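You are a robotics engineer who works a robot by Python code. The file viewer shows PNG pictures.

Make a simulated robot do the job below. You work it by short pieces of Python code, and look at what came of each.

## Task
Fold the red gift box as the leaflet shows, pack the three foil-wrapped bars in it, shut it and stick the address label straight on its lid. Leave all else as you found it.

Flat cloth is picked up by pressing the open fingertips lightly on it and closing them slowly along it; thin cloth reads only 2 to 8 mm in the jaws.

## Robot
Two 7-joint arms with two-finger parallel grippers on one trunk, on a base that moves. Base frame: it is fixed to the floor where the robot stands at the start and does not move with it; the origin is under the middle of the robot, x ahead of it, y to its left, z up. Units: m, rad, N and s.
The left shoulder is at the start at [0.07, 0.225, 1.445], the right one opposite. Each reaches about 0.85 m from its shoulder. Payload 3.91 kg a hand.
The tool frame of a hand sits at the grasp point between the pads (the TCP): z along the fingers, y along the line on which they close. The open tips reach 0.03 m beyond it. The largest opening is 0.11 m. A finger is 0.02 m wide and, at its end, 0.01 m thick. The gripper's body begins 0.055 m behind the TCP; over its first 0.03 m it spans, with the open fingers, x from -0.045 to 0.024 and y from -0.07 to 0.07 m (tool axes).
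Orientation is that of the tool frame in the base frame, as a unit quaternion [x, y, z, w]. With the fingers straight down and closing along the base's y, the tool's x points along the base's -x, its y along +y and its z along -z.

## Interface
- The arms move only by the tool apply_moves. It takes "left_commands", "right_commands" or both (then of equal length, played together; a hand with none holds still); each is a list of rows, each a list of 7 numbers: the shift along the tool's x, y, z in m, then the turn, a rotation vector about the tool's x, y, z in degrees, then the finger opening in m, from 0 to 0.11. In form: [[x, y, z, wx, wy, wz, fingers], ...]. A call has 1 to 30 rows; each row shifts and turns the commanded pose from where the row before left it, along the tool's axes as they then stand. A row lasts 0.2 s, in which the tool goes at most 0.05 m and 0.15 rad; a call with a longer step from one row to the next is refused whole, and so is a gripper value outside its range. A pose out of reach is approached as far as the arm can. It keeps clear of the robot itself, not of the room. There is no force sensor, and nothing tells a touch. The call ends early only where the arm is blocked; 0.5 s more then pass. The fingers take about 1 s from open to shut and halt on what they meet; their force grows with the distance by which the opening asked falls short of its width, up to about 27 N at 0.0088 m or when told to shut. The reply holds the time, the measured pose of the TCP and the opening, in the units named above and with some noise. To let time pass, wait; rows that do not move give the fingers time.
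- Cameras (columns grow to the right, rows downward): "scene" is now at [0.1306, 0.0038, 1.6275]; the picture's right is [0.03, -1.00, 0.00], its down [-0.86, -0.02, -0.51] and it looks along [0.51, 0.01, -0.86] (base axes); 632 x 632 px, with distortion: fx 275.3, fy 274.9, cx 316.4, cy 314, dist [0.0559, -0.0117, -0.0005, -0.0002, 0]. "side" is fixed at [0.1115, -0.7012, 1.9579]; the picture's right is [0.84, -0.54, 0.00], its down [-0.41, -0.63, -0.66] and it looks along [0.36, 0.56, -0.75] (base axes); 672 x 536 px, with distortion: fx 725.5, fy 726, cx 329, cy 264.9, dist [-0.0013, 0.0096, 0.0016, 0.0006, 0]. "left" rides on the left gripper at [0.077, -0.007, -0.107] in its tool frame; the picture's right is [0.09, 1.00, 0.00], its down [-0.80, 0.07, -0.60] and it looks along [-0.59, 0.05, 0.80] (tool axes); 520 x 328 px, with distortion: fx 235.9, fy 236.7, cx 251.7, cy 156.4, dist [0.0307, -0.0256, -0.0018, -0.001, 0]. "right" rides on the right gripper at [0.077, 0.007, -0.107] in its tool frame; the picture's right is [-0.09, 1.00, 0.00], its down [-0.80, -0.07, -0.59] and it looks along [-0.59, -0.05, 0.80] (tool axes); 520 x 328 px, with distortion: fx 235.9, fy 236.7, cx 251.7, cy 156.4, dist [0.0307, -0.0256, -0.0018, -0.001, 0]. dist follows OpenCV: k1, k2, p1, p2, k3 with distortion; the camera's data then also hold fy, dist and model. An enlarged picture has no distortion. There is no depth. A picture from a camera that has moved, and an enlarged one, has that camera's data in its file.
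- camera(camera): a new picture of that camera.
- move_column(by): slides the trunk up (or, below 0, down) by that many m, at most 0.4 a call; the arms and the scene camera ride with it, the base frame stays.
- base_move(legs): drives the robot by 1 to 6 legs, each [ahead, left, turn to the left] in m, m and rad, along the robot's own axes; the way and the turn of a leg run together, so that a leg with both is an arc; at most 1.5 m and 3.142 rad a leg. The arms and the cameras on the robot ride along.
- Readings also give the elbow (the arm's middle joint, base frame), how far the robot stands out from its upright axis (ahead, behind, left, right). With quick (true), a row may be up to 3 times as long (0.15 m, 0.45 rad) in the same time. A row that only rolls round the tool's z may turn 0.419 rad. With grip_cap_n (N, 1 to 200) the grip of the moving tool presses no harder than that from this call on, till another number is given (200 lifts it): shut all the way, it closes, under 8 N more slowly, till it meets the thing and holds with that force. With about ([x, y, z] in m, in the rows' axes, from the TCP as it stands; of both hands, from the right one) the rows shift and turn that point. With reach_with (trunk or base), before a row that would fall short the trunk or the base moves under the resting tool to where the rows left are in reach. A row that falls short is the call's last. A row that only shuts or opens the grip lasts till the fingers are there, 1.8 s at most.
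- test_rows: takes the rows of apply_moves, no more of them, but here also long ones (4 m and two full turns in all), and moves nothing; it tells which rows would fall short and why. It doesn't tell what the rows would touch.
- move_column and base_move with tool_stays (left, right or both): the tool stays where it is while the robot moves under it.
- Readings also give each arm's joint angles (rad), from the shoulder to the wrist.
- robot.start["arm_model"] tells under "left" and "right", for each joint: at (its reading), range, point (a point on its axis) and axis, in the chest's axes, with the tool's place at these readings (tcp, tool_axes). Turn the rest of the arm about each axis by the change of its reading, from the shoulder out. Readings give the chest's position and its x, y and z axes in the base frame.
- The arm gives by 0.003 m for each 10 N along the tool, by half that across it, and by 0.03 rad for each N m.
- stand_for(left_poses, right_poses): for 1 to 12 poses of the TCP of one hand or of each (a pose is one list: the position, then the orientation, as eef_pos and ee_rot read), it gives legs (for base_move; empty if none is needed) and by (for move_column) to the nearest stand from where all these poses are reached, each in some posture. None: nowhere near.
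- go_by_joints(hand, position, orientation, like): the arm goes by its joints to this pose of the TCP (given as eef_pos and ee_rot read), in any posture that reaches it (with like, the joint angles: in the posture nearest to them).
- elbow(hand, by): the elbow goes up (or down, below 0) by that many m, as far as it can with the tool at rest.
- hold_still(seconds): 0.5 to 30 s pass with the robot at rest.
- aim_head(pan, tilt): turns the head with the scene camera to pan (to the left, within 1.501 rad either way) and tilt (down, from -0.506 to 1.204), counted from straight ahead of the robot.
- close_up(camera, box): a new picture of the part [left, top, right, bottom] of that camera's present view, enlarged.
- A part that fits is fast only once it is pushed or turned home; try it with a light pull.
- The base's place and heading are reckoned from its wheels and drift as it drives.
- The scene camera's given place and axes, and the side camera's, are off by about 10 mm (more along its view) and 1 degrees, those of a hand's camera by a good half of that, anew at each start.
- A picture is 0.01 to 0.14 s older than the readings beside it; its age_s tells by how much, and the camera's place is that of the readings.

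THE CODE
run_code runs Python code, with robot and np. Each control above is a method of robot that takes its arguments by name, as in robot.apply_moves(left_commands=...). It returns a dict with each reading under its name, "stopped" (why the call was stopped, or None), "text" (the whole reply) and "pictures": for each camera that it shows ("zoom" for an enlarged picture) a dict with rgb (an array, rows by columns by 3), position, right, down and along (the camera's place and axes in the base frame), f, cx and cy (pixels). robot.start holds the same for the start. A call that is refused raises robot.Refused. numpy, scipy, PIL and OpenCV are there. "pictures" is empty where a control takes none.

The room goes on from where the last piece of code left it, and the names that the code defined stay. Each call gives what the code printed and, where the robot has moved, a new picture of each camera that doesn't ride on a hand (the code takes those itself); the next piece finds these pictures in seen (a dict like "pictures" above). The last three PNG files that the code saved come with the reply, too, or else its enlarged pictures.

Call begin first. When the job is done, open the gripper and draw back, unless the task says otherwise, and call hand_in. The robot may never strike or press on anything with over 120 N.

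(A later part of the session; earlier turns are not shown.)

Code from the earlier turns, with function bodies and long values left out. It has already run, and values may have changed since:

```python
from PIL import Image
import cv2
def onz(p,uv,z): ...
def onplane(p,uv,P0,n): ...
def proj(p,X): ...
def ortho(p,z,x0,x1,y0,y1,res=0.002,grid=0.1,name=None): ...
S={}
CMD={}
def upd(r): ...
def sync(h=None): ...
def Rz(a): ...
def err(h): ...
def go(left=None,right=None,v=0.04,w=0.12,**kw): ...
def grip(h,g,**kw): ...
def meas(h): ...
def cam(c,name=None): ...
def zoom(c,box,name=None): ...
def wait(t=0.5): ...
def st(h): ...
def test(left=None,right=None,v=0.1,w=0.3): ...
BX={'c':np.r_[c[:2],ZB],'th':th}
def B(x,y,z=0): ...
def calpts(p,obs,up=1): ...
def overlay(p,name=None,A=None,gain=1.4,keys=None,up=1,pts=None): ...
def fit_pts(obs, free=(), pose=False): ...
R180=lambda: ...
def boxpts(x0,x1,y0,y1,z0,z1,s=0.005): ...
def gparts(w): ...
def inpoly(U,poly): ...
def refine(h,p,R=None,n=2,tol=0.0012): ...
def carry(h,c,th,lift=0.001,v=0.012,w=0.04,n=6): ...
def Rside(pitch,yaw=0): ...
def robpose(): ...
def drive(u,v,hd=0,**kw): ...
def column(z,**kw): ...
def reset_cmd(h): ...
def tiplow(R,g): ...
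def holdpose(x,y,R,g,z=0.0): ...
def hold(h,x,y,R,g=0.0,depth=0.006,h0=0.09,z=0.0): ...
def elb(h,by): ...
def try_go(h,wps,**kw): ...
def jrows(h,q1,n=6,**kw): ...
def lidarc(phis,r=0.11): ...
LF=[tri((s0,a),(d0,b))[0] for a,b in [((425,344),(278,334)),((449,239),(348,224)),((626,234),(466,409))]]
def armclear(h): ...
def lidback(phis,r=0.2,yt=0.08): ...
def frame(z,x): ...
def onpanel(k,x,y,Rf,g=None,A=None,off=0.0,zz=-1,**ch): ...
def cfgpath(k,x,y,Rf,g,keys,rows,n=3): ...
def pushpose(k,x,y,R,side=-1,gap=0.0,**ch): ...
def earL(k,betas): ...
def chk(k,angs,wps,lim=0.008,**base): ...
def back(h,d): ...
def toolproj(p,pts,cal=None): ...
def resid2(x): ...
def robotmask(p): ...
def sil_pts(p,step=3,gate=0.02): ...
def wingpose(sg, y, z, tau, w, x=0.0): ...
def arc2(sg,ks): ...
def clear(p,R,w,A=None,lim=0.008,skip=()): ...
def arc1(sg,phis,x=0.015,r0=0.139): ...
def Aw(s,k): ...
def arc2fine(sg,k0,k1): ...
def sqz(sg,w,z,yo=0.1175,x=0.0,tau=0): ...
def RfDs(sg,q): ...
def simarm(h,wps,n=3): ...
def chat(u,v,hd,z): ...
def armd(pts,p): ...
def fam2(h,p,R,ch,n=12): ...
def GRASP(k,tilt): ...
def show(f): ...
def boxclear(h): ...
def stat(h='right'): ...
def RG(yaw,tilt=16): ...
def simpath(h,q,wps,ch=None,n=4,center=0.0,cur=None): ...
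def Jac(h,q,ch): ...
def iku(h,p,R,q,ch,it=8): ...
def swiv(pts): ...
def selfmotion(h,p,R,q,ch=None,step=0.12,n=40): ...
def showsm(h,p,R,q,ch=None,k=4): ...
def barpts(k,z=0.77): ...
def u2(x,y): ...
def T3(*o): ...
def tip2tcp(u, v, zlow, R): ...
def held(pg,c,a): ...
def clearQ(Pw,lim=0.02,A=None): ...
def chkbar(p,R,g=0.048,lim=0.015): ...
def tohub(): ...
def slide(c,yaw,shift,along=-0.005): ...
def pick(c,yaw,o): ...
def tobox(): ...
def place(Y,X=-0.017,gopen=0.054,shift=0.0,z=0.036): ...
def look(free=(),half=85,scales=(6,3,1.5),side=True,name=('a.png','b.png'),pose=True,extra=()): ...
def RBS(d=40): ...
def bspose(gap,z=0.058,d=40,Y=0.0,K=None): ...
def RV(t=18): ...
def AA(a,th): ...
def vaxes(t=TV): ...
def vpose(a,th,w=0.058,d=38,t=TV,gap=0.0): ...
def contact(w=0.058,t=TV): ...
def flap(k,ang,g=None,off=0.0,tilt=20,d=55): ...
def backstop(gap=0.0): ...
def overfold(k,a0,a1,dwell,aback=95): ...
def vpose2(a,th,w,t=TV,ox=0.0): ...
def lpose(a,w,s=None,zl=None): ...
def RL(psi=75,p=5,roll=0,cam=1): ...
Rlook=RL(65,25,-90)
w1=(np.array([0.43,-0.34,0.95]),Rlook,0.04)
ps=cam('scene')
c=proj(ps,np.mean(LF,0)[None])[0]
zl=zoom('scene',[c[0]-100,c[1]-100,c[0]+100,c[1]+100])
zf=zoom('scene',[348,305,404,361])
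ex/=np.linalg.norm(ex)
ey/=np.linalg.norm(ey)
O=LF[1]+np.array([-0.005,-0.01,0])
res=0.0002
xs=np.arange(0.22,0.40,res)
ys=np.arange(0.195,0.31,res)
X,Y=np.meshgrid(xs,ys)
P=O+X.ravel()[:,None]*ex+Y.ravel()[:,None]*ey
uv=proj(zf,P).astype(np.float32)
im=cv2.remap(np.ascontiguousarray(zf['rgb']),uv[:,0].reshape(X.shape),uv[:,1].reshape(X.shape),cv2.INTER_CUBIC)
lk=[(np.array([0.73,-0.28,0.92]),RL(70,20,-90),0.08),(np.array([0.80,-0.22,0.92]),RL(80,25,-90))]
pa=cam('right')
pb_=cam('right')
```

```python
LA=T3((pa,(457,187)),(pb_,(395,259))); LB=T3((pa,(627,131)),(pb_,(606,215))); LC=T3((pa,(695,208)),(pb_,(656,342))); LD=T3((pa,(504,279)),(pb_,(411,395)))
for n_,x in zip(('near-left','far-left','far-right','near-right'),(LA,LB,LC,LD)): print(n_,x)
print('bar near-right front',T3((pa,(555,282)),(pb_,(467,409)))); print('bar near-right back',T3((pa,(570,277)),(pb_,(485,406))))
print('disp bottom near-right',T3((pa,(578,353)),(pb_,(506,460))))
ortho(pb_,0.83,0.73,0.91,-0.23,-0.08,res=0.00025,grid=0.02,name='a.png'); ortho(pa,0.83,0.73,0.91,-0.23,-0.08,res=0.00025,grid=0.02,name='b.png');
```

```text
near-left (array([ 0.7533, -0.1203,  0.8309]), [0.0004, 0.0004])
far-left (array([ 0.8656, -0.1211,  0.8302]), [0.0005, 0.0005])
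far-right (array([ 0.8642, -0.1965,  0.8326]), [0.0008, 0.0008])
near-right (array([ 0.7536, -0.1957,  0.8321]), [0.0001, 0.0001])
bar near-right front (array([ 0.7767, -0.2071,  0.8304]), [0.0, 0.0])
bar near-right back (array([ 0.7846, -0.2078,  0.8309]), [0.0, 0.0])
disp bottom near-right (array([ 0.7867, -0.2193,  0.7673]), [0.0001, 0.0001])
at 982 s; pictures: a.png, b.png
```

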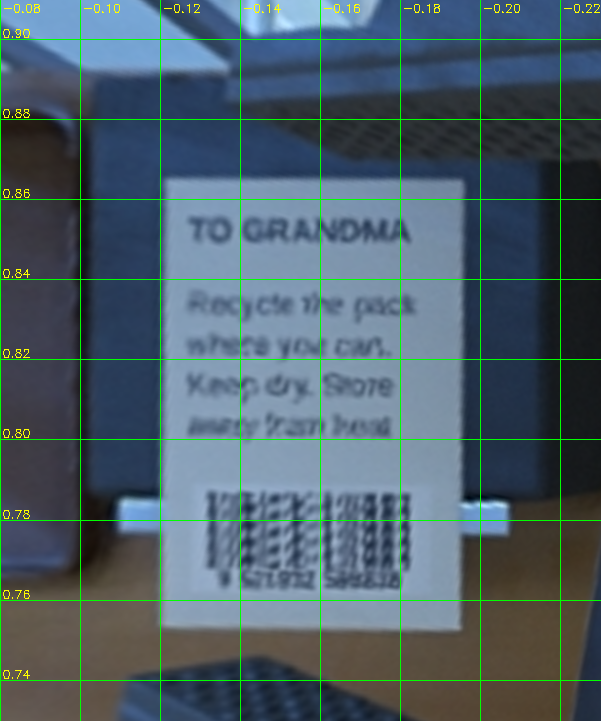

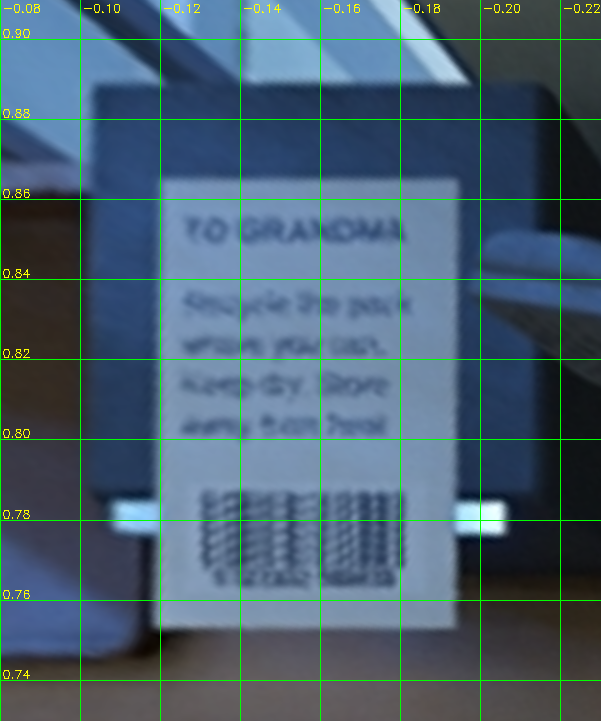

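```python
RLp=RL(88,3,0,1); tipL=np.array([0.7615,-0.157,0.831]); pL=tipL-0.03*RLp[:,2]
wps=[(np.array([0.765,-0.29,0.90]),RL(85,12,-45),0.032),(pL-0.085*RLp[:,2]+[0,0,0.03],RLp),(pL-0.065*RLp[:,2],RLp)]
test(right=wps+[(pL,RLp)]); print(simarm('right',wps))
go(right=wps[:2],quiet=True); stat(); go(right=wps[2:],v=0.015); stat()
pc=cam('right'); overlay(pc,'a.png',up=2,keys=[],gain=1.8,pts=np.array([x[0] for x in (LA,LB,LC,LD)]))
zd3=zoom('side',[450,340,620,476],'b.png')
```

```text
every row is in reach
0.173
right [ 0.76  0.7  -1.02  0.81 -0.34  0.98 -0.87] elbow [ 0.4758 -0.6209  1.0538] chest z 1.22
   leaflet 0.175 box 1.026
right pos [ 0.7605 -0.2516  0.836 ] err mm [2.4 0.2 0. ] deg [ 0.  -0.3  0.2] w 0.0317 t 987.3
right [ 0.82  0.55 -1.1   0.56 -0.29  1.07 -0.88] elbow [ 0.4823 -0.5723  1.0471] chest z 1.22
   leaflet 0.189 box 1.006
at 987 s; pictures: scene, side, a.png, b.png
```

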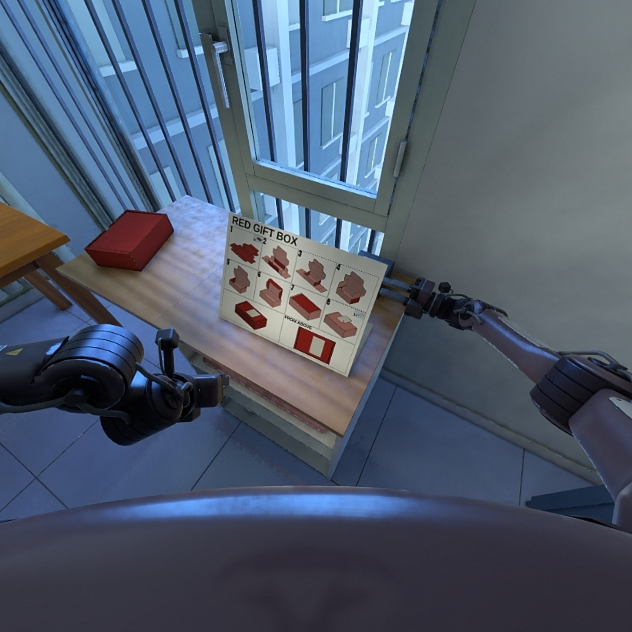

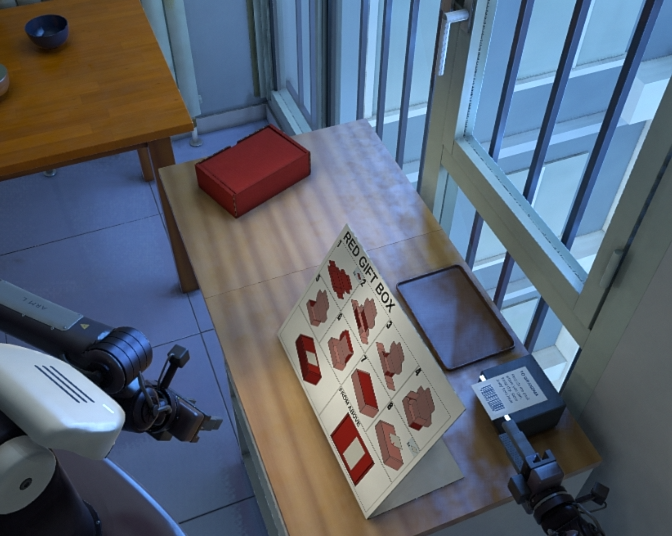

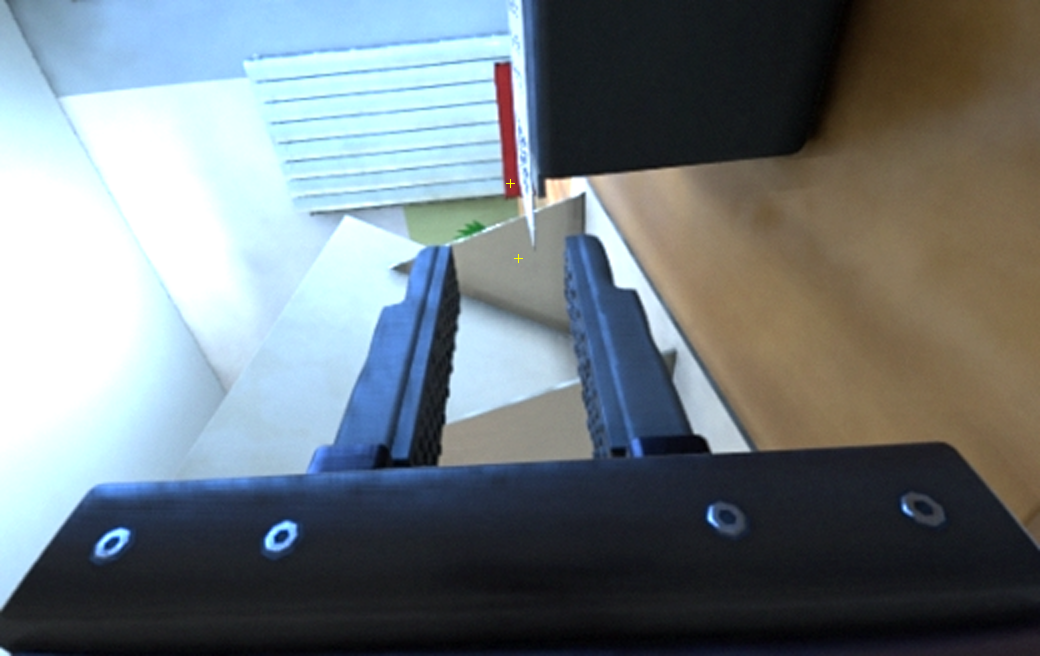

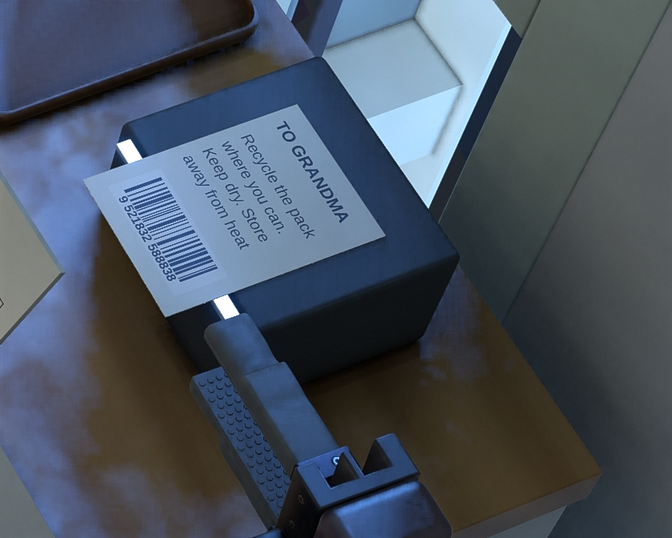

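```python
p,R=meas('right'); w=S['right_gripper_width']
tips=np.array([p+R@np.array([sx*0.01,sy*w/2,0.03]) for sx in(1,-1) for sy in(-1,1)]); print(np.round((proj(pc,tips)+.5)*2-.5))
zc=zoom('right',[200,50,330,160]); overlay(zc,'a.png',up=2,keys=[],gain=1.8,pts=np.vstack([tips,[x[0] for x in (LA,LD)]]))
print(T3((pa,(504,279)),(pb_,(411,395)),(pc,(534,249))), T3((pb_,(411,395)),(pc,(534,249))))
for z in (0.826,0.831): print(z,onz(pb_,u2(411,395),z),onz(pa,u2(504,279),z),onz(zd3,(165,316),z))
print(onplane(pc,u2(534,249),np.array([0,-0.195,0]),np.array([0,1.,0])), onplane(pc,u2(803,150),np.array([0,-0.22,0]),np.array([0,1.,0])))
print(pc['position'])
```

```text
[[457. 252.]
 [567. 244.]
 [466. 308.]
 [567. 301.]]
(array([ 0.7539, -0.1925,  0.8264]), [0.0011, 0.0018, 0.001]) (array([ 0.7535, -0.1928,  0.8259]), [0.0013, 0.0013])
0.826 [ 0.7524 -0.1934  0.826 ] [ 0.7547 -0.1911  0.826 ] [ 0.7581 -0.1805  0.826 ]
0.831 [ 0.7535 -0.1953  0.831 ] [ 0.7538 -0.1947  0.831 ] [ 0.7559 -0.1826  0.831 ]
[ 0.7562 -0.195   0.8261] [ 0.7905 -0.22    0.7557]
[ 0.8348 -0.3436  0.8365]
at 987 s; pictures: a.png
```

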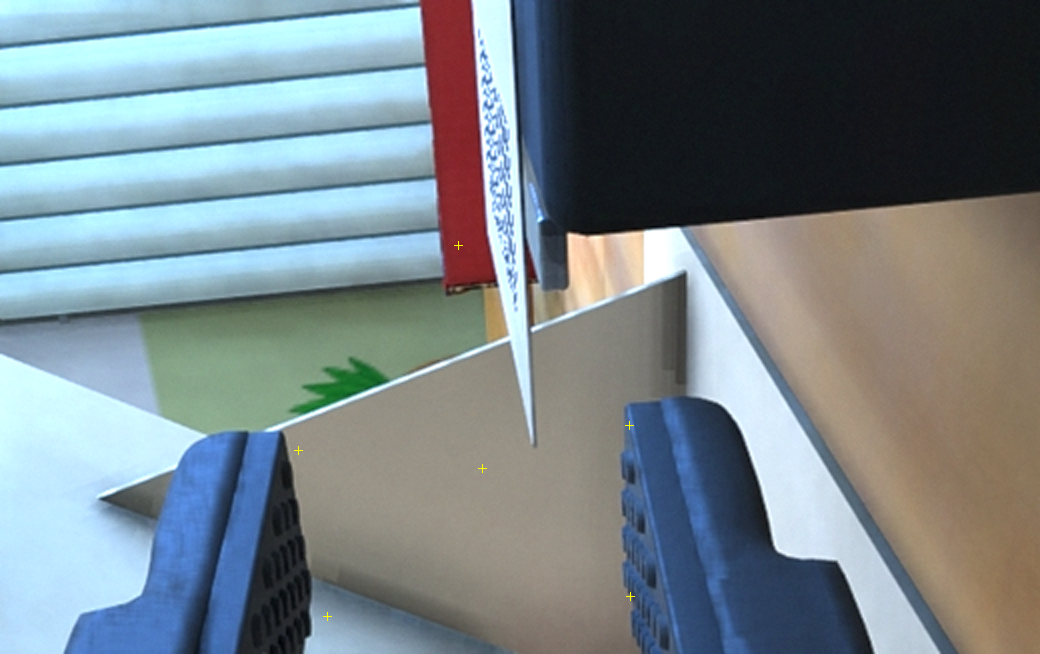

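```python
RLp=RL(89,2,0,1); tipL=np.array([0.7625,-0.155,0.8277]); pL=tipL-0.03*RLp[:,2]
go(right=[(pL-0.06*RLp[:,2]-[0.002,0,0],RLp,0.026)],v=0.01)
oL=CMD['right'][0]-meas('right')[0]
go(right=[(pL-0.042*RLp[:,2]+oL,RLp)],v=0.008); print('tip',meas('right')[0]+0.03*meas('right')[1][:,2])
zc=zoom('right',[200,50,330,160]); overlay(zc,'a.png',up=2,keys=[],gain=1.8)
zd3=zoom('side',[465,380,555,452],'b.png')
```

```text
right pos [ 0.7602 -0.2445  0.8321] err mm [1.2 0.4 1.3] deg [-0.  0.  0.] w 0.0255 t 988.9
right pos [ 0.7612 -0.2257  0.8297] err mm [1.2 1.7 0.7] deg [-0.  0.  0.] w 0.0255 t 990.0
tip [ 0.7617 -0.1957  0.8286]
at 990 s; pictures: scene, side, a.png, b.png
```

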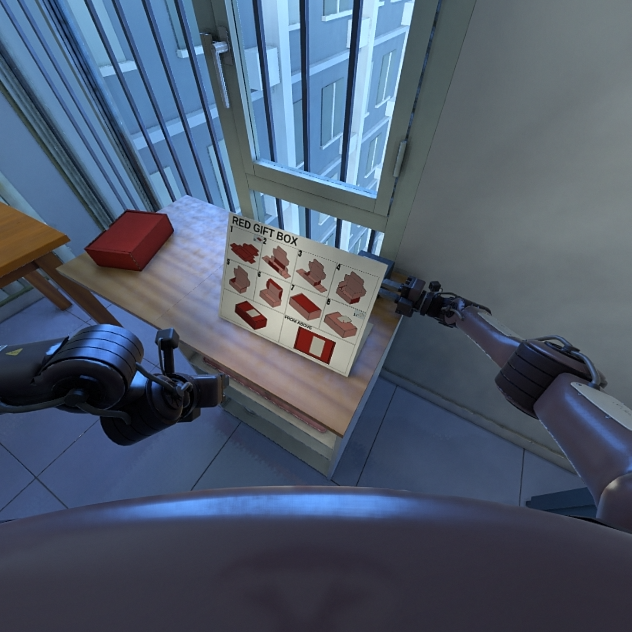

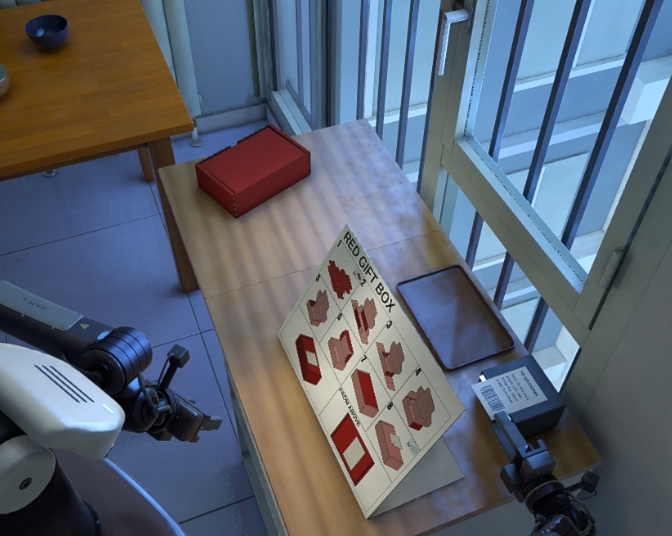

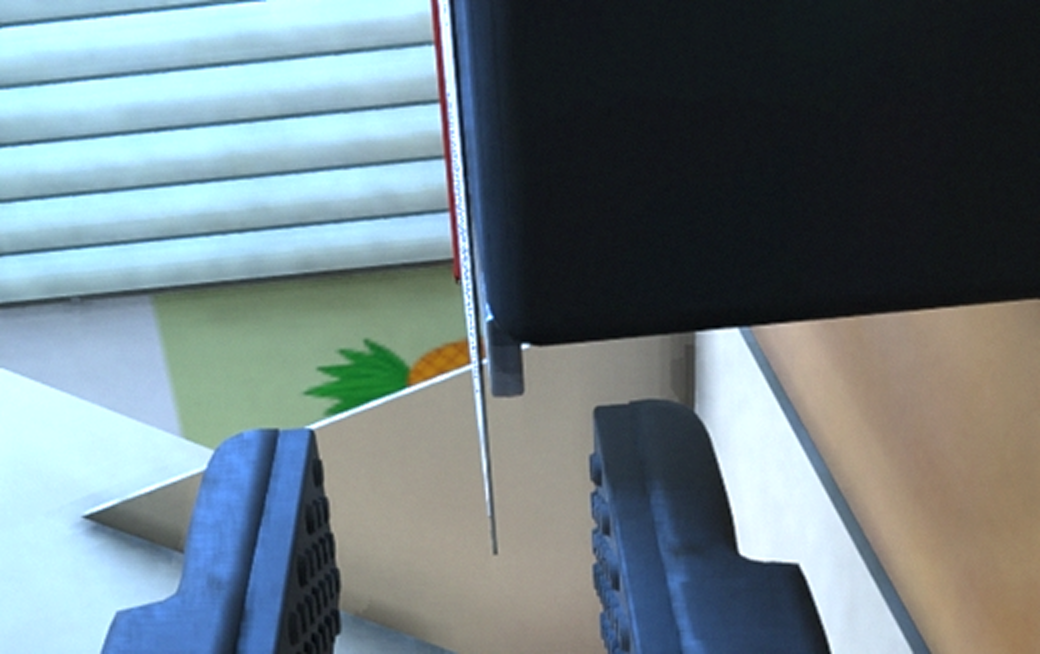

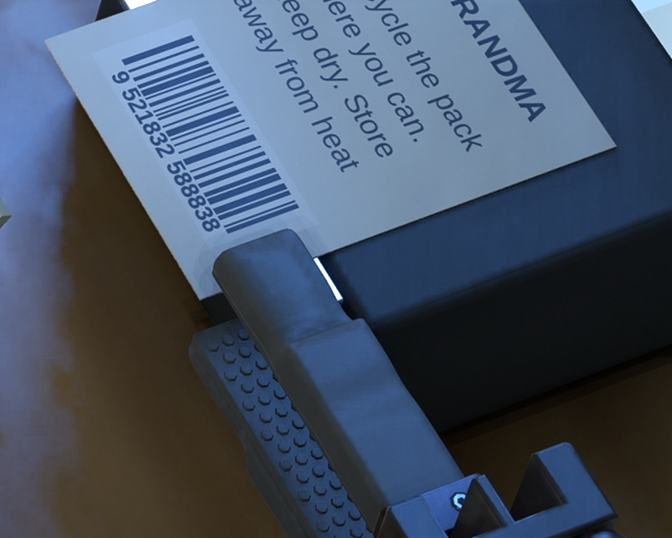

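```python
go(right=[(pL+oL+[0.0005,-0.001,-0.0008],RLp)],v=0.008); print('tip',meas('right')[0]+0.03*meas('right')[1][:,2])
zc=zoom('right',[200,50,330,160]); overlay(zc,'a.png',up=2,keys=[],gain=1.8)
go(right=[(CMD['right'][0],None,0.008)]); wait(0.5)
grip('right',0.0,grip_cap_n=200); wait(0.5); print(S['right_gripper_width'])
pgL=meas('right')
zc=zoom('right',[200,50,330,160]); overlay(zc,'b.png',up=2,keys=[],gain=1.8)
zd3=zoom('side',[450,340,620,476],'c.png')
```

```text
STOPPED None
time_s: 991.2
left_eef_pos: [0.2591, -0.0925, 0.9026]
left_ee_rot: [0.943, 0.172, 0.281, -0.039]
left_gripper_width: 0.0504
left_joint angles: [1.278, 1.206, -1.71, 2.515, -1.148, -0.939, -0.405]
left_elbow: [0.0101, 0.134, 1.1795]
right_eef_pos: [0.7023, -0.3587, 0.8298]
right_ee_rot: [0.716, -0.081, 0.077, -0.69]
right_gripper_width: 0.0255
right_joint angles: [0.915, 0.276, -1.276, 0.162, -0.009, 1.23, -0.642]
right_elbow: [0.3618, -0.5778, 1.0464]
right hand out of reach, approached as far as the arm can: row 4 (row 4: the arm is stretched; short by 0.007 m and 0.0 rad)
right joints allow a turn about the tool's z of: [3.84, -2.443]
trunk travel left (down, up): [-0.716, 0.224]
robot x, y, heading: [-0.0142, -0.3929, 0.312]
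stands out: [0.719, 0.265, 0.561, 0.408]
chest position: [-0.0131, -0.3933, 1.2214]
chest axes: [[0.9514, 0.3081, -0.004], [-0.3081, 0.9514, -0.0004], [0.0037, 0.0016, 1.0]]
head pan, tilt: [0.0, 0.901]
right err [ 0.     -0.0195  0.0031] [-0.1271  0.0889  0.0925]
Traceback (most recent call last):
  File "code182", line 1, in <module>
    go(right=[(pL+oL+[0.0005,-0.001,-0.0008],RLp)],v=0.008); print('tip',meas('right')[0]+0.03*meas('right')[1][:,2])
    ~~^^^^^^^^^^^^^^^^^^^^^^^^^^^^^^^^^^^^^^^^^^^^^^^^^^^^^
  File "code7", line 58, in go
    return play(seqs,**kw)
  File "code10", line 15, in play
    raise RuntimeError('stopped')
RuntimeError: stopped
at 991 s; pictures: scene, side
```

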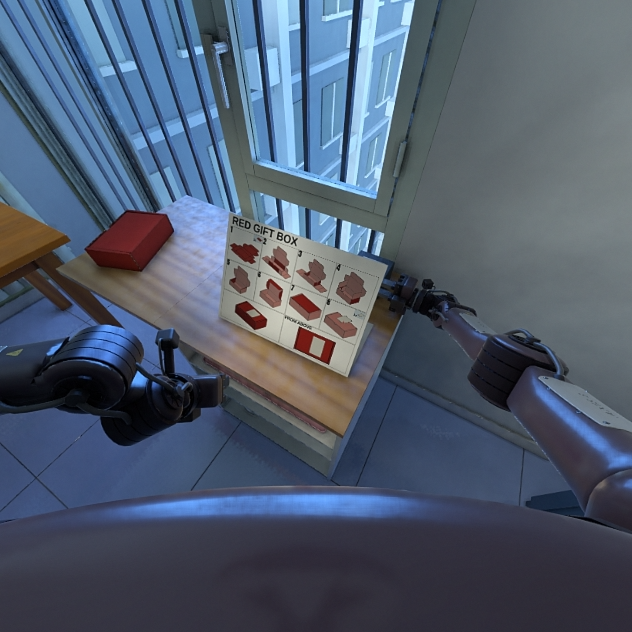

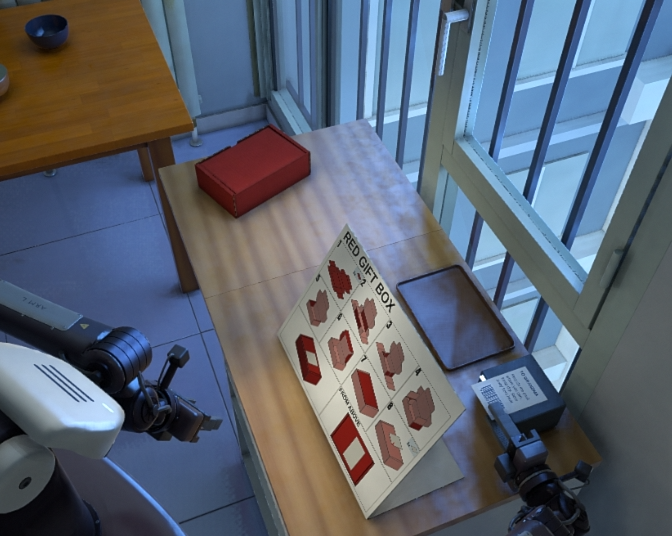

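```python
go(right=[(pL-0.07*RLp[:,2]+[0,0,0.001],RLp)],v=0.012); go(right=[(pL-0.09*RLp[:,2]+[0,0,0.03],RLp)],quiet=True)
column(1.13,tool_stays='right'); sync('left'); stat(); print(meas('left')[0],meas('right')[0],err('right'))
test(right=[(pL-0.06*RLp[:,2],RLp),(pL,RLp),(pL+[0.03,0,0.09],RLp@Rz(30))])
go(right=[(pL-0.062*RLp[:,2]-[0.001,0,0],RLp)],v=0.015)
oL=CMD['right'][0]-meas('right')[0]
go(right=[(pL-0.042*RLp[:,2]+oL,RLp)],v=0.008); print('tip',meas('right')[0]+0.03*meas('right')[1][:,2]); stat()
zc=zoom('right',[200,50,330,160]); overlay(zc,'a.png',up=2,keys=[],gain=1.8);
```

```text
right pos [ 0.7585 -0.2569  0.8307] err mm [-2.3 -2.  -1.5] deg [ 0.2 -0.4  0.1] w 0.0255 t 993.1
column None 1.1319
right [ 0.85  0.91 -1.17  1.12 -0.06  0.9  -0.52] elbow [ 0.4818 -0.6675  1.006 ] chest z 1.1319
   leaflet 0.179 box 1.034
[ 0.2722 -0.038   0.8145] [ 0.7571 -0.2772  0.863 ] (array([-0.0033, -0.0023,  0.0011]), array([ 0.1596, -0.372 ,  0.0914]))
every row is in reach
right pos [ 0.7581 -0.25    0.8321] err mm [-1.8 -3.1  1.2] deg [ 0.2 -0.4 -0.1] w 0.0255 t 997.9
right pos [ 0.7627 -0.2251  0.8294] err mm [-0.3 -1.3  0.4] deg [-0.  -0.3  0. ] w 0.0255 t 998.8
tip [ 0.7633 -0.1952  0.8284]
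right [ 0.89  0.72 -1.22  0.92 -0.06  0.9  -0.57] elbow [ 0.4918 -0.6119  0.987 ] chest z 1.132
   leaflet 0.192 box 0.982
at 999 s; pictures: scene, side, a.png
```

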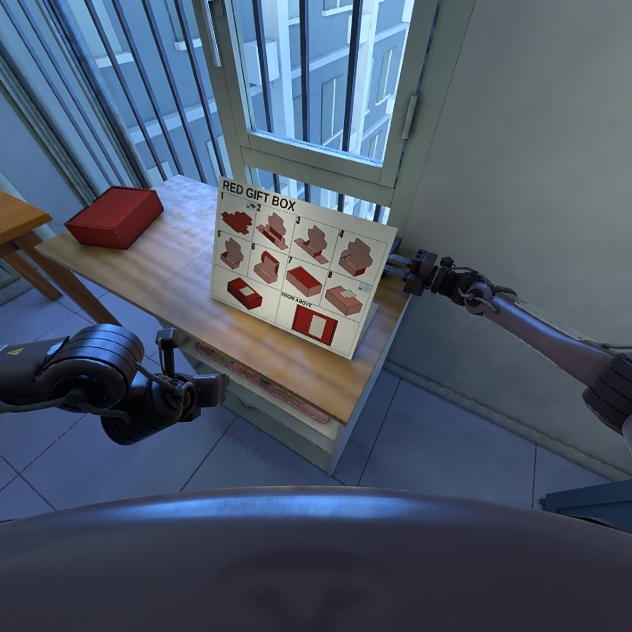

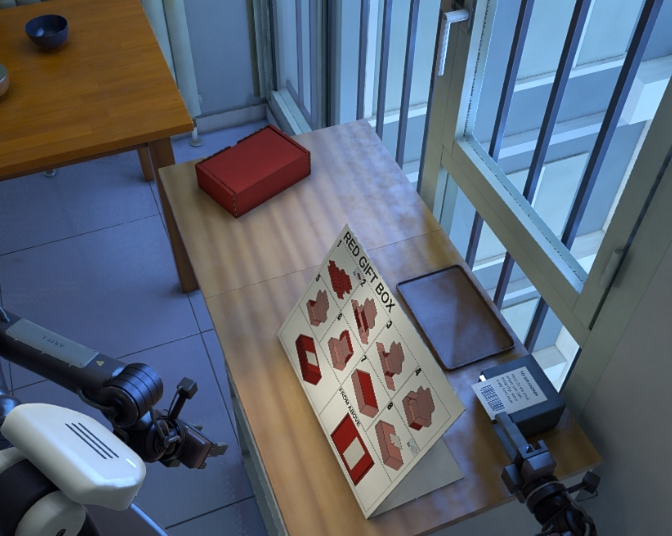

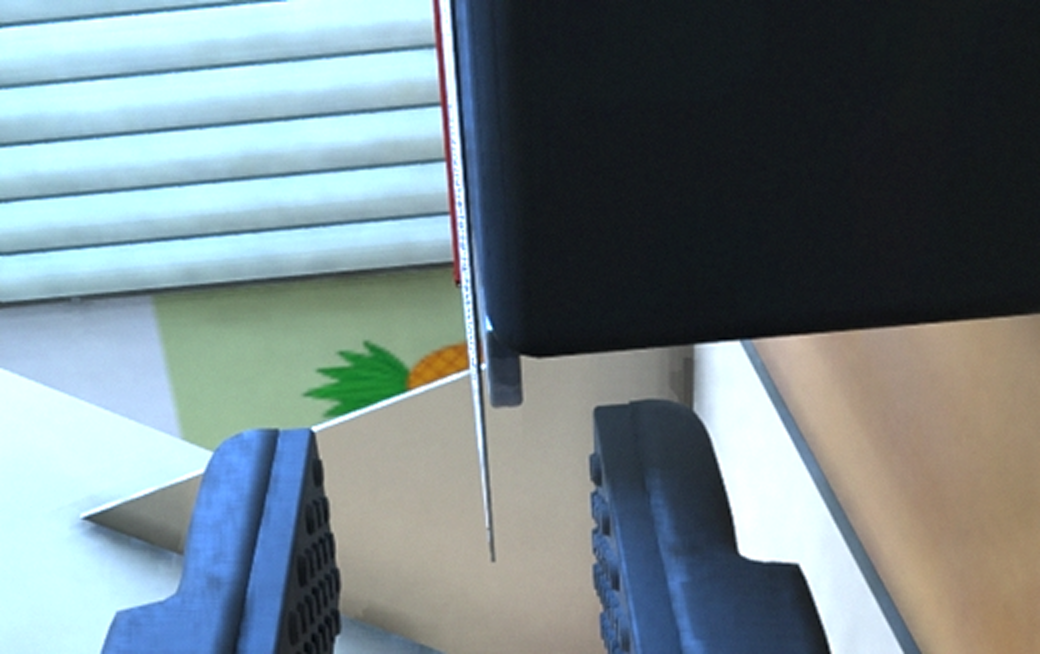

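```python
go(right=[(CMD['right'][0]+0.04*RLp[:,2]+[-0.001,0,-0.0003],RLp)],v=0.008); print('tip',meas('right')[0]+0.03*meas('right')[1][:,2])
zc=zoom('right',[200,50,330,160]); overlay(zc,'a.png',up=2,keys=[],gain=1.8)
tz=(meas('right')[0]+0.03*meas('right')[1][:,2]); assert 0.8255<tz[2]<0.8295 and tz[0]<0.766
go(right=[(CMD['right'][0],None,0.008)]); wait(0.5)
grip('right',0.0,grip_cap_n=200); wait(0.5); print(S['right_gripper_width'])
pgL=meas('right')
zc=zoom('right',[200,50,330,160]); overlay(zc,'b.png',up=2,keys=[],gain=1.8)
zd3=zoom('side',[450,340,620,476],'c.png')
```

```text
right pos [ 0.762  -0.1857  0.8267] err mm [-0.8 -1.8 -0.6] deg [-0.  -0.3  0. ] w 0.0255 t 1000.3
tip [ 0.7625 -0.1557  0.8257]
right pos [ 0.7622 -0.1858  0.827 ] err mm [-0.6 -1.9 -0.3] deg [-0.2 -0.2  0.2] w 0.0071 t 1001.6
right pos [ 0.7617 -0.185   0.828 ] err mm [-1.  -1.1  0.7] deg [ 0.1 -0.2  0.1] w 0.0 t 1003.3
0.0
at 1004 s; pictures: scene, side, a.png, b.png, c.png
```

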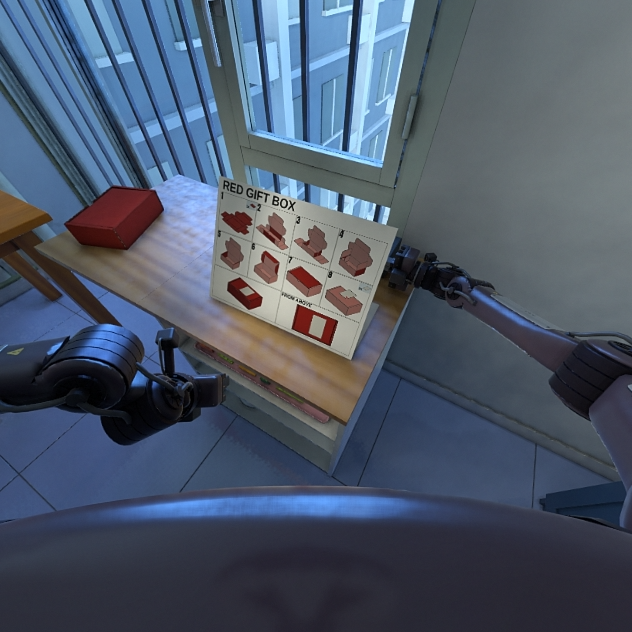

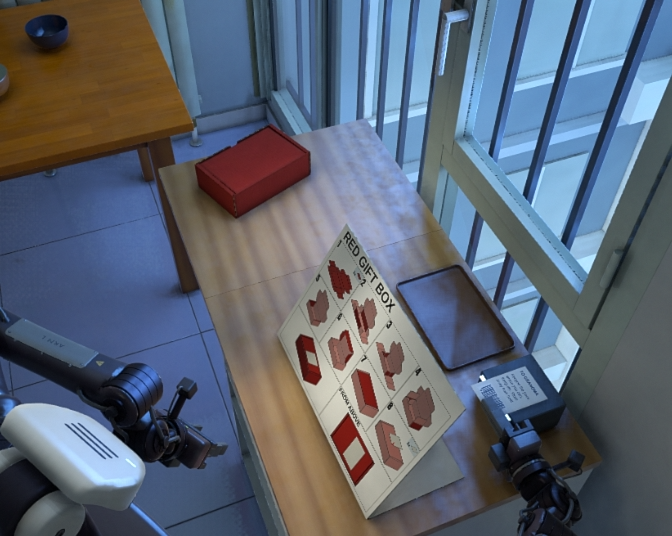

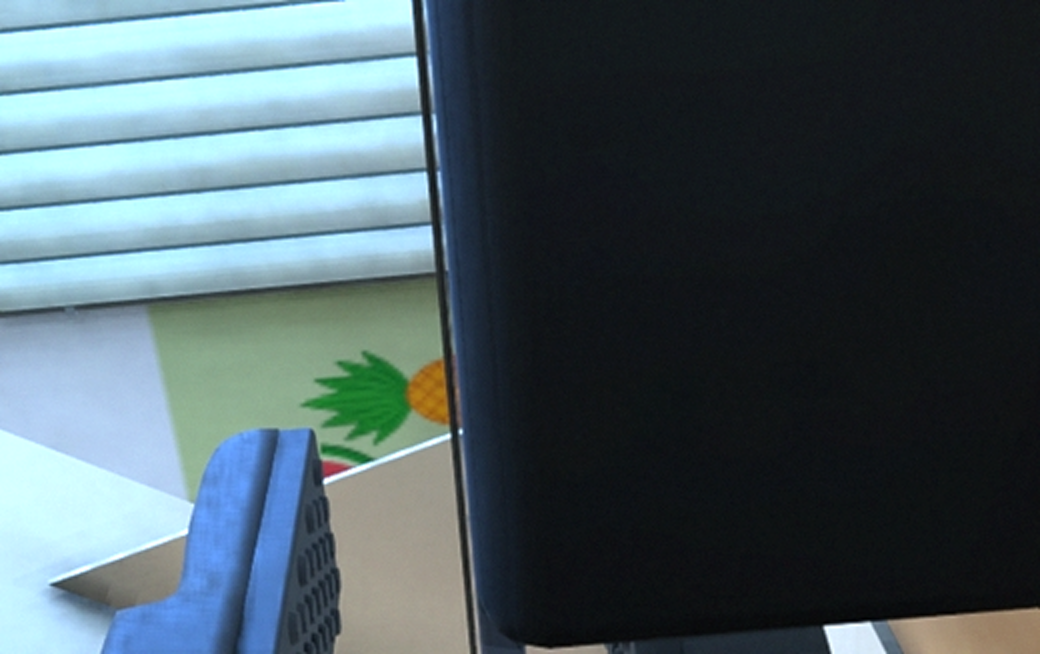

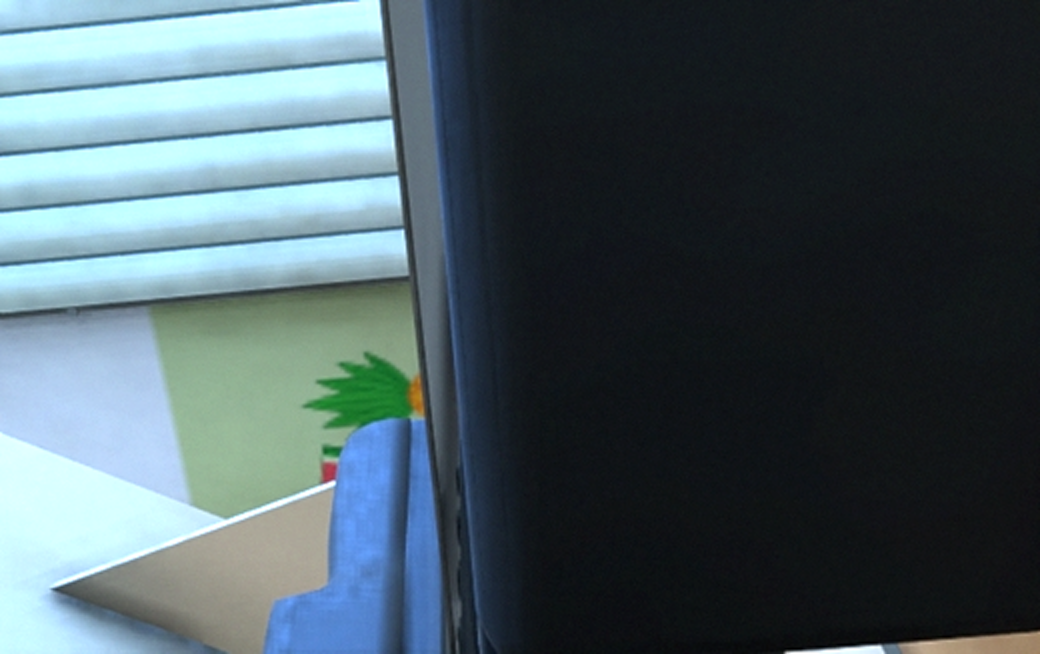

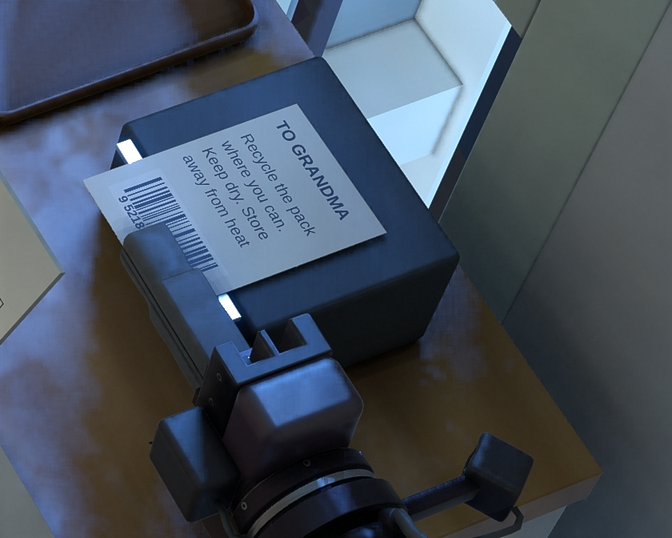

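```python
go(right=[(CMD['right'][0]+[0,0,0.012],None)],v=0.003); wait(0.5)
pc=cam('right'); overlay(pc,'a.png',up=2,keys=[],gain=1.8)
zd3=zoom('side',[450,340,620,476],'c.png')
```

```text
right pos [ 0.7623 -0.1846  0.8387] err mm [-0.4 -0.7 -0.6] deg [-0.2 -0.2  0.1] w 0.0 t 1005.0
at 1006 s; pictures: scene, side, a.png, c.png
```

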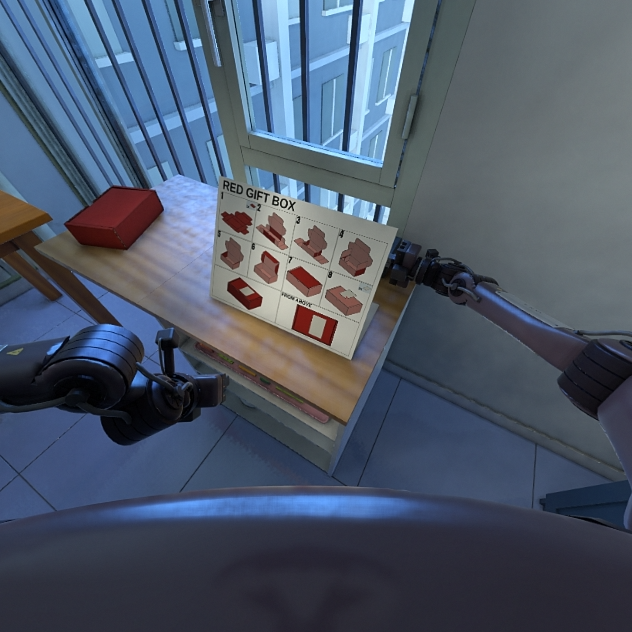

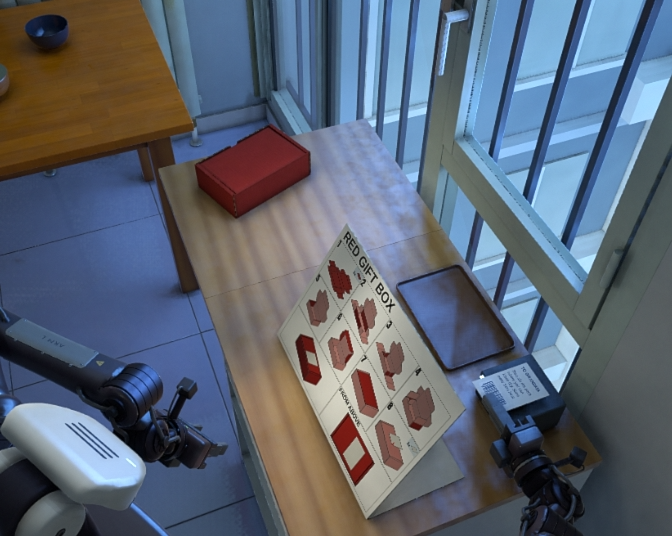

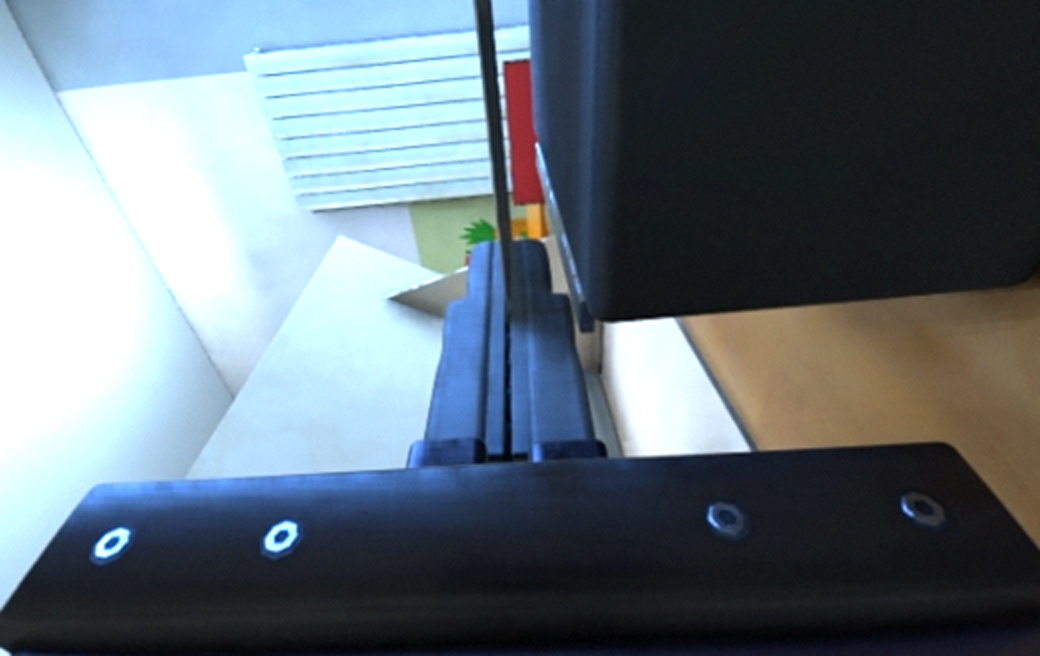

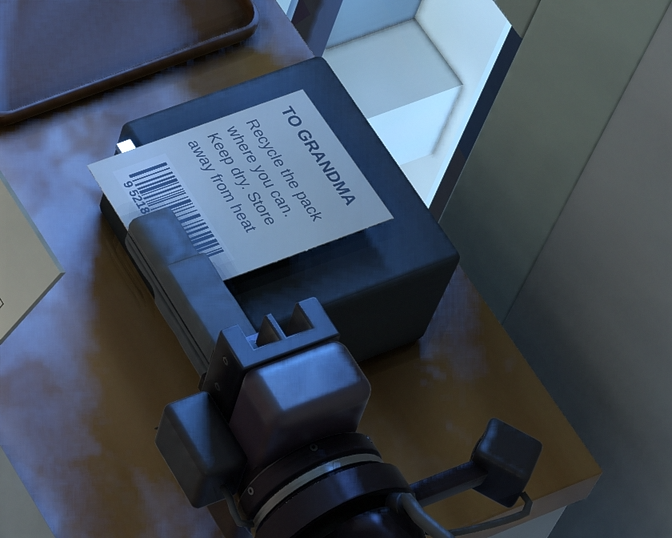

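```python
LABc=np.array([[0.7545,-0.1185,0.8265],[0.8675,-0.119,0.8265],[0.867,-0.195,0.828],[0.754,-0.1945,0.828]])
LT_=(LABc-pgL[0])@pgL[1]; print(np.round(LT_*1000,1))
go(right=[(CMD['right'][0]+[0,-0.02,0.06],None)],v=0.02,quiet=True)
wps=[(np.array([0.74,-0.36,0.93]),RL(80,2,0,1)),(np.array([0.62,-0.42,0.94]),RL(62,2,0,1))]
test(right=wps); print(simarm('right',wps))
go(right=wps,v=0.03,w=0.08); stat()
pc=cam('right'); overlay(pc,'a.png',up=2,keys=[],gain=1.3)
```

```text
[[ -8.5  -1.   66.3]
 [104.5  -0.6  67.6]
 [105.2   0.5  -8.4]
 [ -7.8   0.1  -9.7]]
every row is in reach
0.152
right pos [ 0.6173 -0.4226  0.9389] err mm [-2.7 -2.6 -1.1] deg [-0.  -0.2 -0.1] w 0.0 t 1010.0
right [ 0.26  1.76 -1.15  2.15  0.78  0.22 -0.3 ] elbow [ 0.3841 -0.8121  1.1701] chest z 1.1316
   leaflet 0.19 box 1.13
at 1010 s; pictures: scene, side, a.png
```

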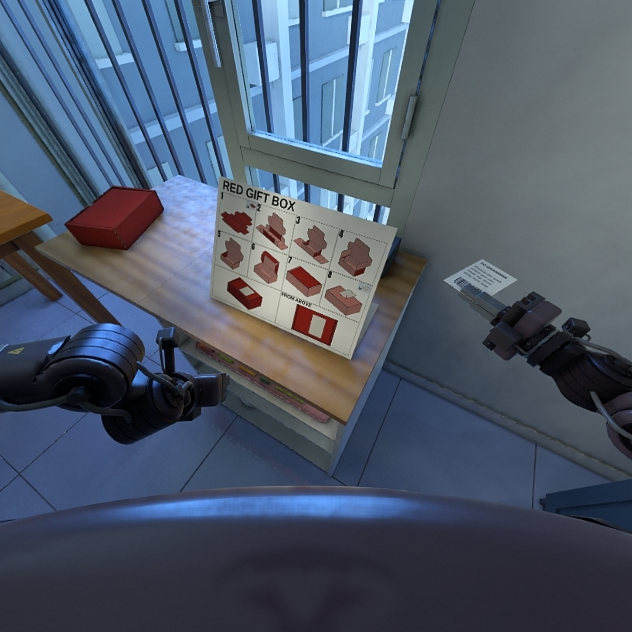

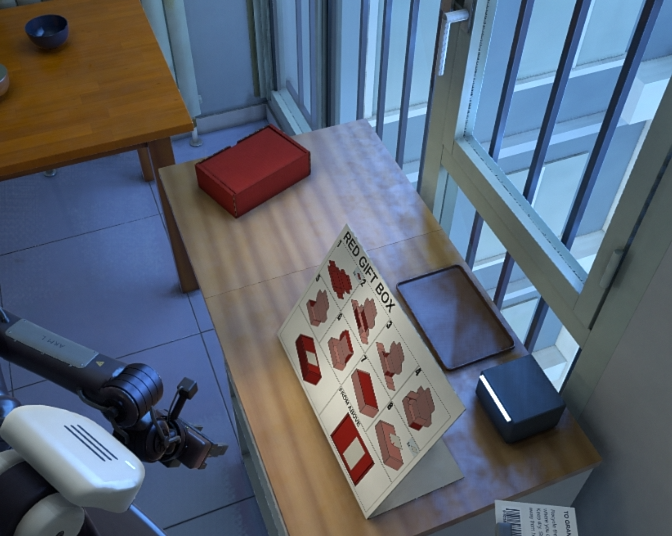

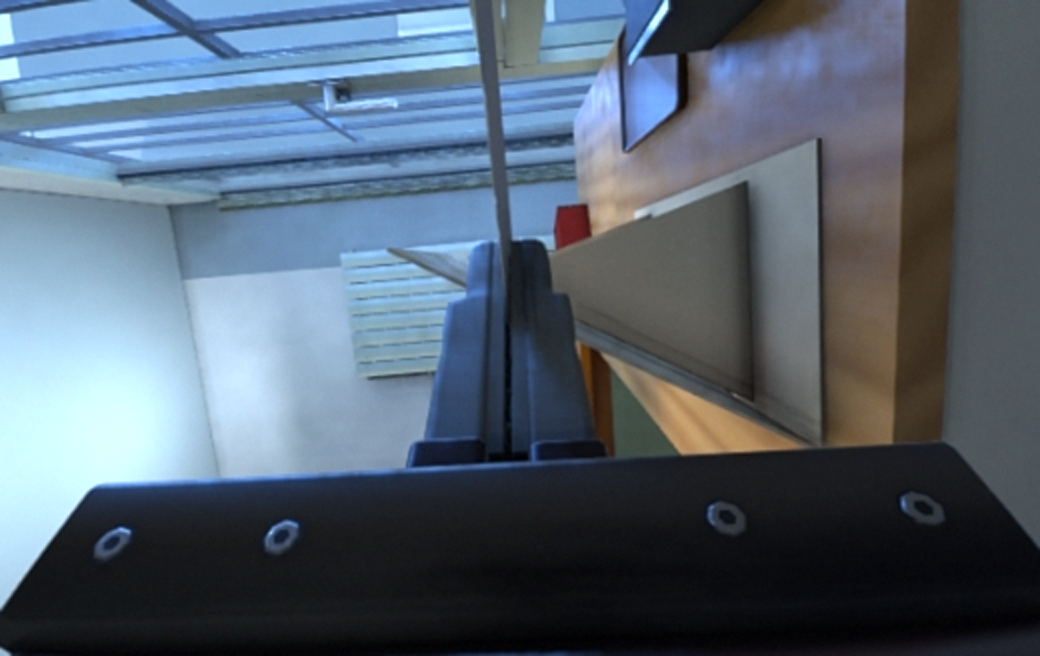

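```python
column(1.25)
drive(-0.15,-0.25,30); drive(-0.15,-0.25,0); print(meas('right')[0],meas('left')[0])
drive(-0.15,0.62,0); upd(robot.aim_head(pan=0.0,tilt=1.0))
print(meas('right')[0],meas('left')[0]); st('left'); st('right')
def RLb(yaw,p,cam_): return RL(BX['th']+yaw,p,0,cam_)
ch=chat(0.04,0.62,0,1.25)
for cam_ in (1,-1):
    R=RLb(0,9,cam_); p=B(-0.042,0,0.087)-0.03*R[:,2]
    f=fam2('left',p,R,ch,n=14); print('left cam',cam_,p); show(sorted([x for x in f if x[1]>0.1],key=lambda x:x[3][2])[::2])
R=RLb(90,0,1); p=B(-0.047,-0.02,0.17)-0.03*R[:,2]
f=fam2('right',p,R,ch,n=14); print('right',p); show(sorted([x for x in f if x[1]>0.1],key=lambda x:x[3][2])[::2])
```

```text
column None 1.2512
drive None (array([-0.1532, -0.2553,  0.    ]), np.float64(29.507326449237397))
drive None (array([-0.1485, -0.2467,  0.    ]), np.float64(-0.17188733853924712))
[ 0.3133 -0.551   1.0578] [ 0.2054 -0.045   0.9333]
drive None (array([-0.158 ,  0.6284,  0.    ]), np.float64(0.05729577951308237))
[0.3086 0.3282 1.0579] [0.1993 0.833  0.9336]
left [ 1.28  1.2  -1.72  2.51 -1.14 -0.94 -0.42] elbow [0.0318 1.1306 1.2127] chest z 1.2515
right [ 0.32  1.75 -1.22  2.15  0.76  0.22 -0.3 ] elbow [-0.0883  0.1083  1.2853] chest z 1.2515
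left cam 1 [0.5594 0.7081 0.8442]
     d 0.531 mg 0.24 [ 0.24  0.31 -0.11  1.14 -1.23  0.23  1.49] [0.2  0.93 0.98]
     d 0.531 mg 0.84 [ 0.37  0.66 -0.75  1.3  -0.62  0.6   1.94] [0.21 1.02 1.03]
left cam -1 [0.5594 0.7081 0.8442]
     d 0.531 mg 0.18 [ 0.24  0.27 -0.04  1.11 -1.29  0.17 -1.69] [0.2  0.92 0.97]
     d 0.531 mg 0.70 [ 0.32  0.6  -0.61  1.27 -0.77  0.55 -1.31] [0.21 1.   1.01]
     d 0.531 mg 1.15 [ 0.5   0.76 -1.05  1.34 -0.31  0.66 -0.98] [0.23 1.04 1.05]
     d 0.531 mg 0.89 [ 0.83  0.82 -1.67  1.35  0.26  0.67 -0.58] [0.27 1.05 1.1 ]
     d 0.531 mg 0.30 [ 1.13  0.69 -2.27  1.27  0.8   0.54 -0.19] [0.32 1.02 1.14]
right [0.5206 0.668  0.9225]
     d 0.462 mg 0.53 [-0.15  0.13 -0.82  1.74  0.49  0.03 -1.58] [0.08 0.37 0.95]
     d 0.464 mg 0.52 [-0.17  0.12 -0.8   1.75  0.47  0.04 -1.59] [0.08 0.37 0.95]
     d 0.471 mg 0.35 [-0.31 -0.05 -0.6   1.76  0.22  0.09 -1.77] [0.04 0.42 0.96]
     d 0.342 mg 0.31 [ 0.52  0.37 -1.66  1.65  1.15 -0.35 -1.1 ] [0.25 0.3  1.  ]
at 1025 s; pictures: scene, side
```

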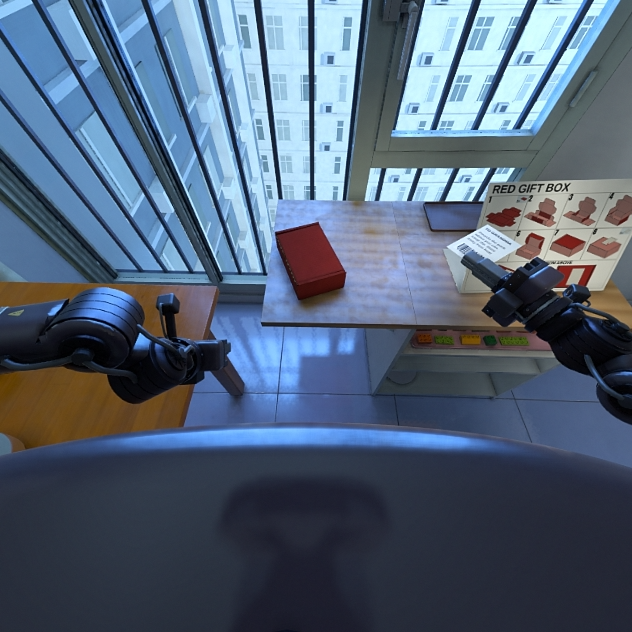

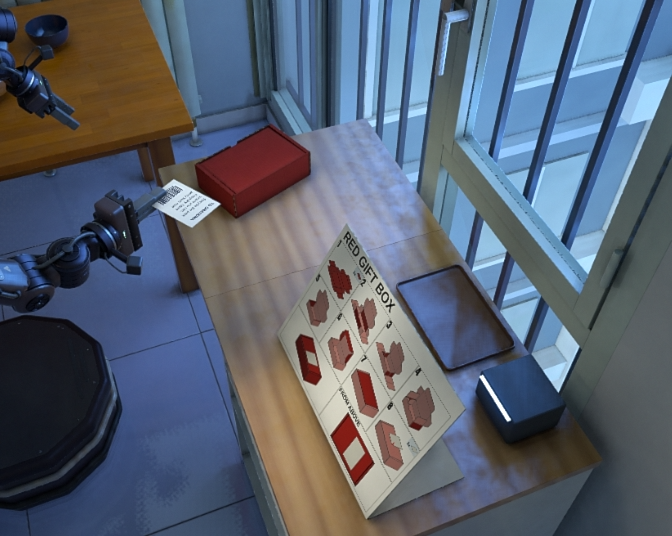

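```python
RHr=RL(50,0,0,1); RHl=RL(-40,0,0,-1)
wr=[(np.array([0.30,0.55,0.98]),RHr)]; wl=[(np.array([0.26,0.76,0.98]),RL(-20,25,-45,-1),0.03),(np.array([0.23,0.70,0.98]),RHl)]
print(np.round(meas('left')[1],2),np.round(wl[0][1],2))
test(right=wr); test(left=wl)
```

```text
[[ 0.84  0.04  0.54]
 [ 0.05 -1.    0.  ]
 [ 0.54  0.02 -0.84]] [[-0.04  0.52  0.85]
 [ 0.77  0.56 -0.31]
 [-0.64  0.64 -0.42]]
every row is in reach
every row is in reach
at 1025 s; pictures: scene, side
```

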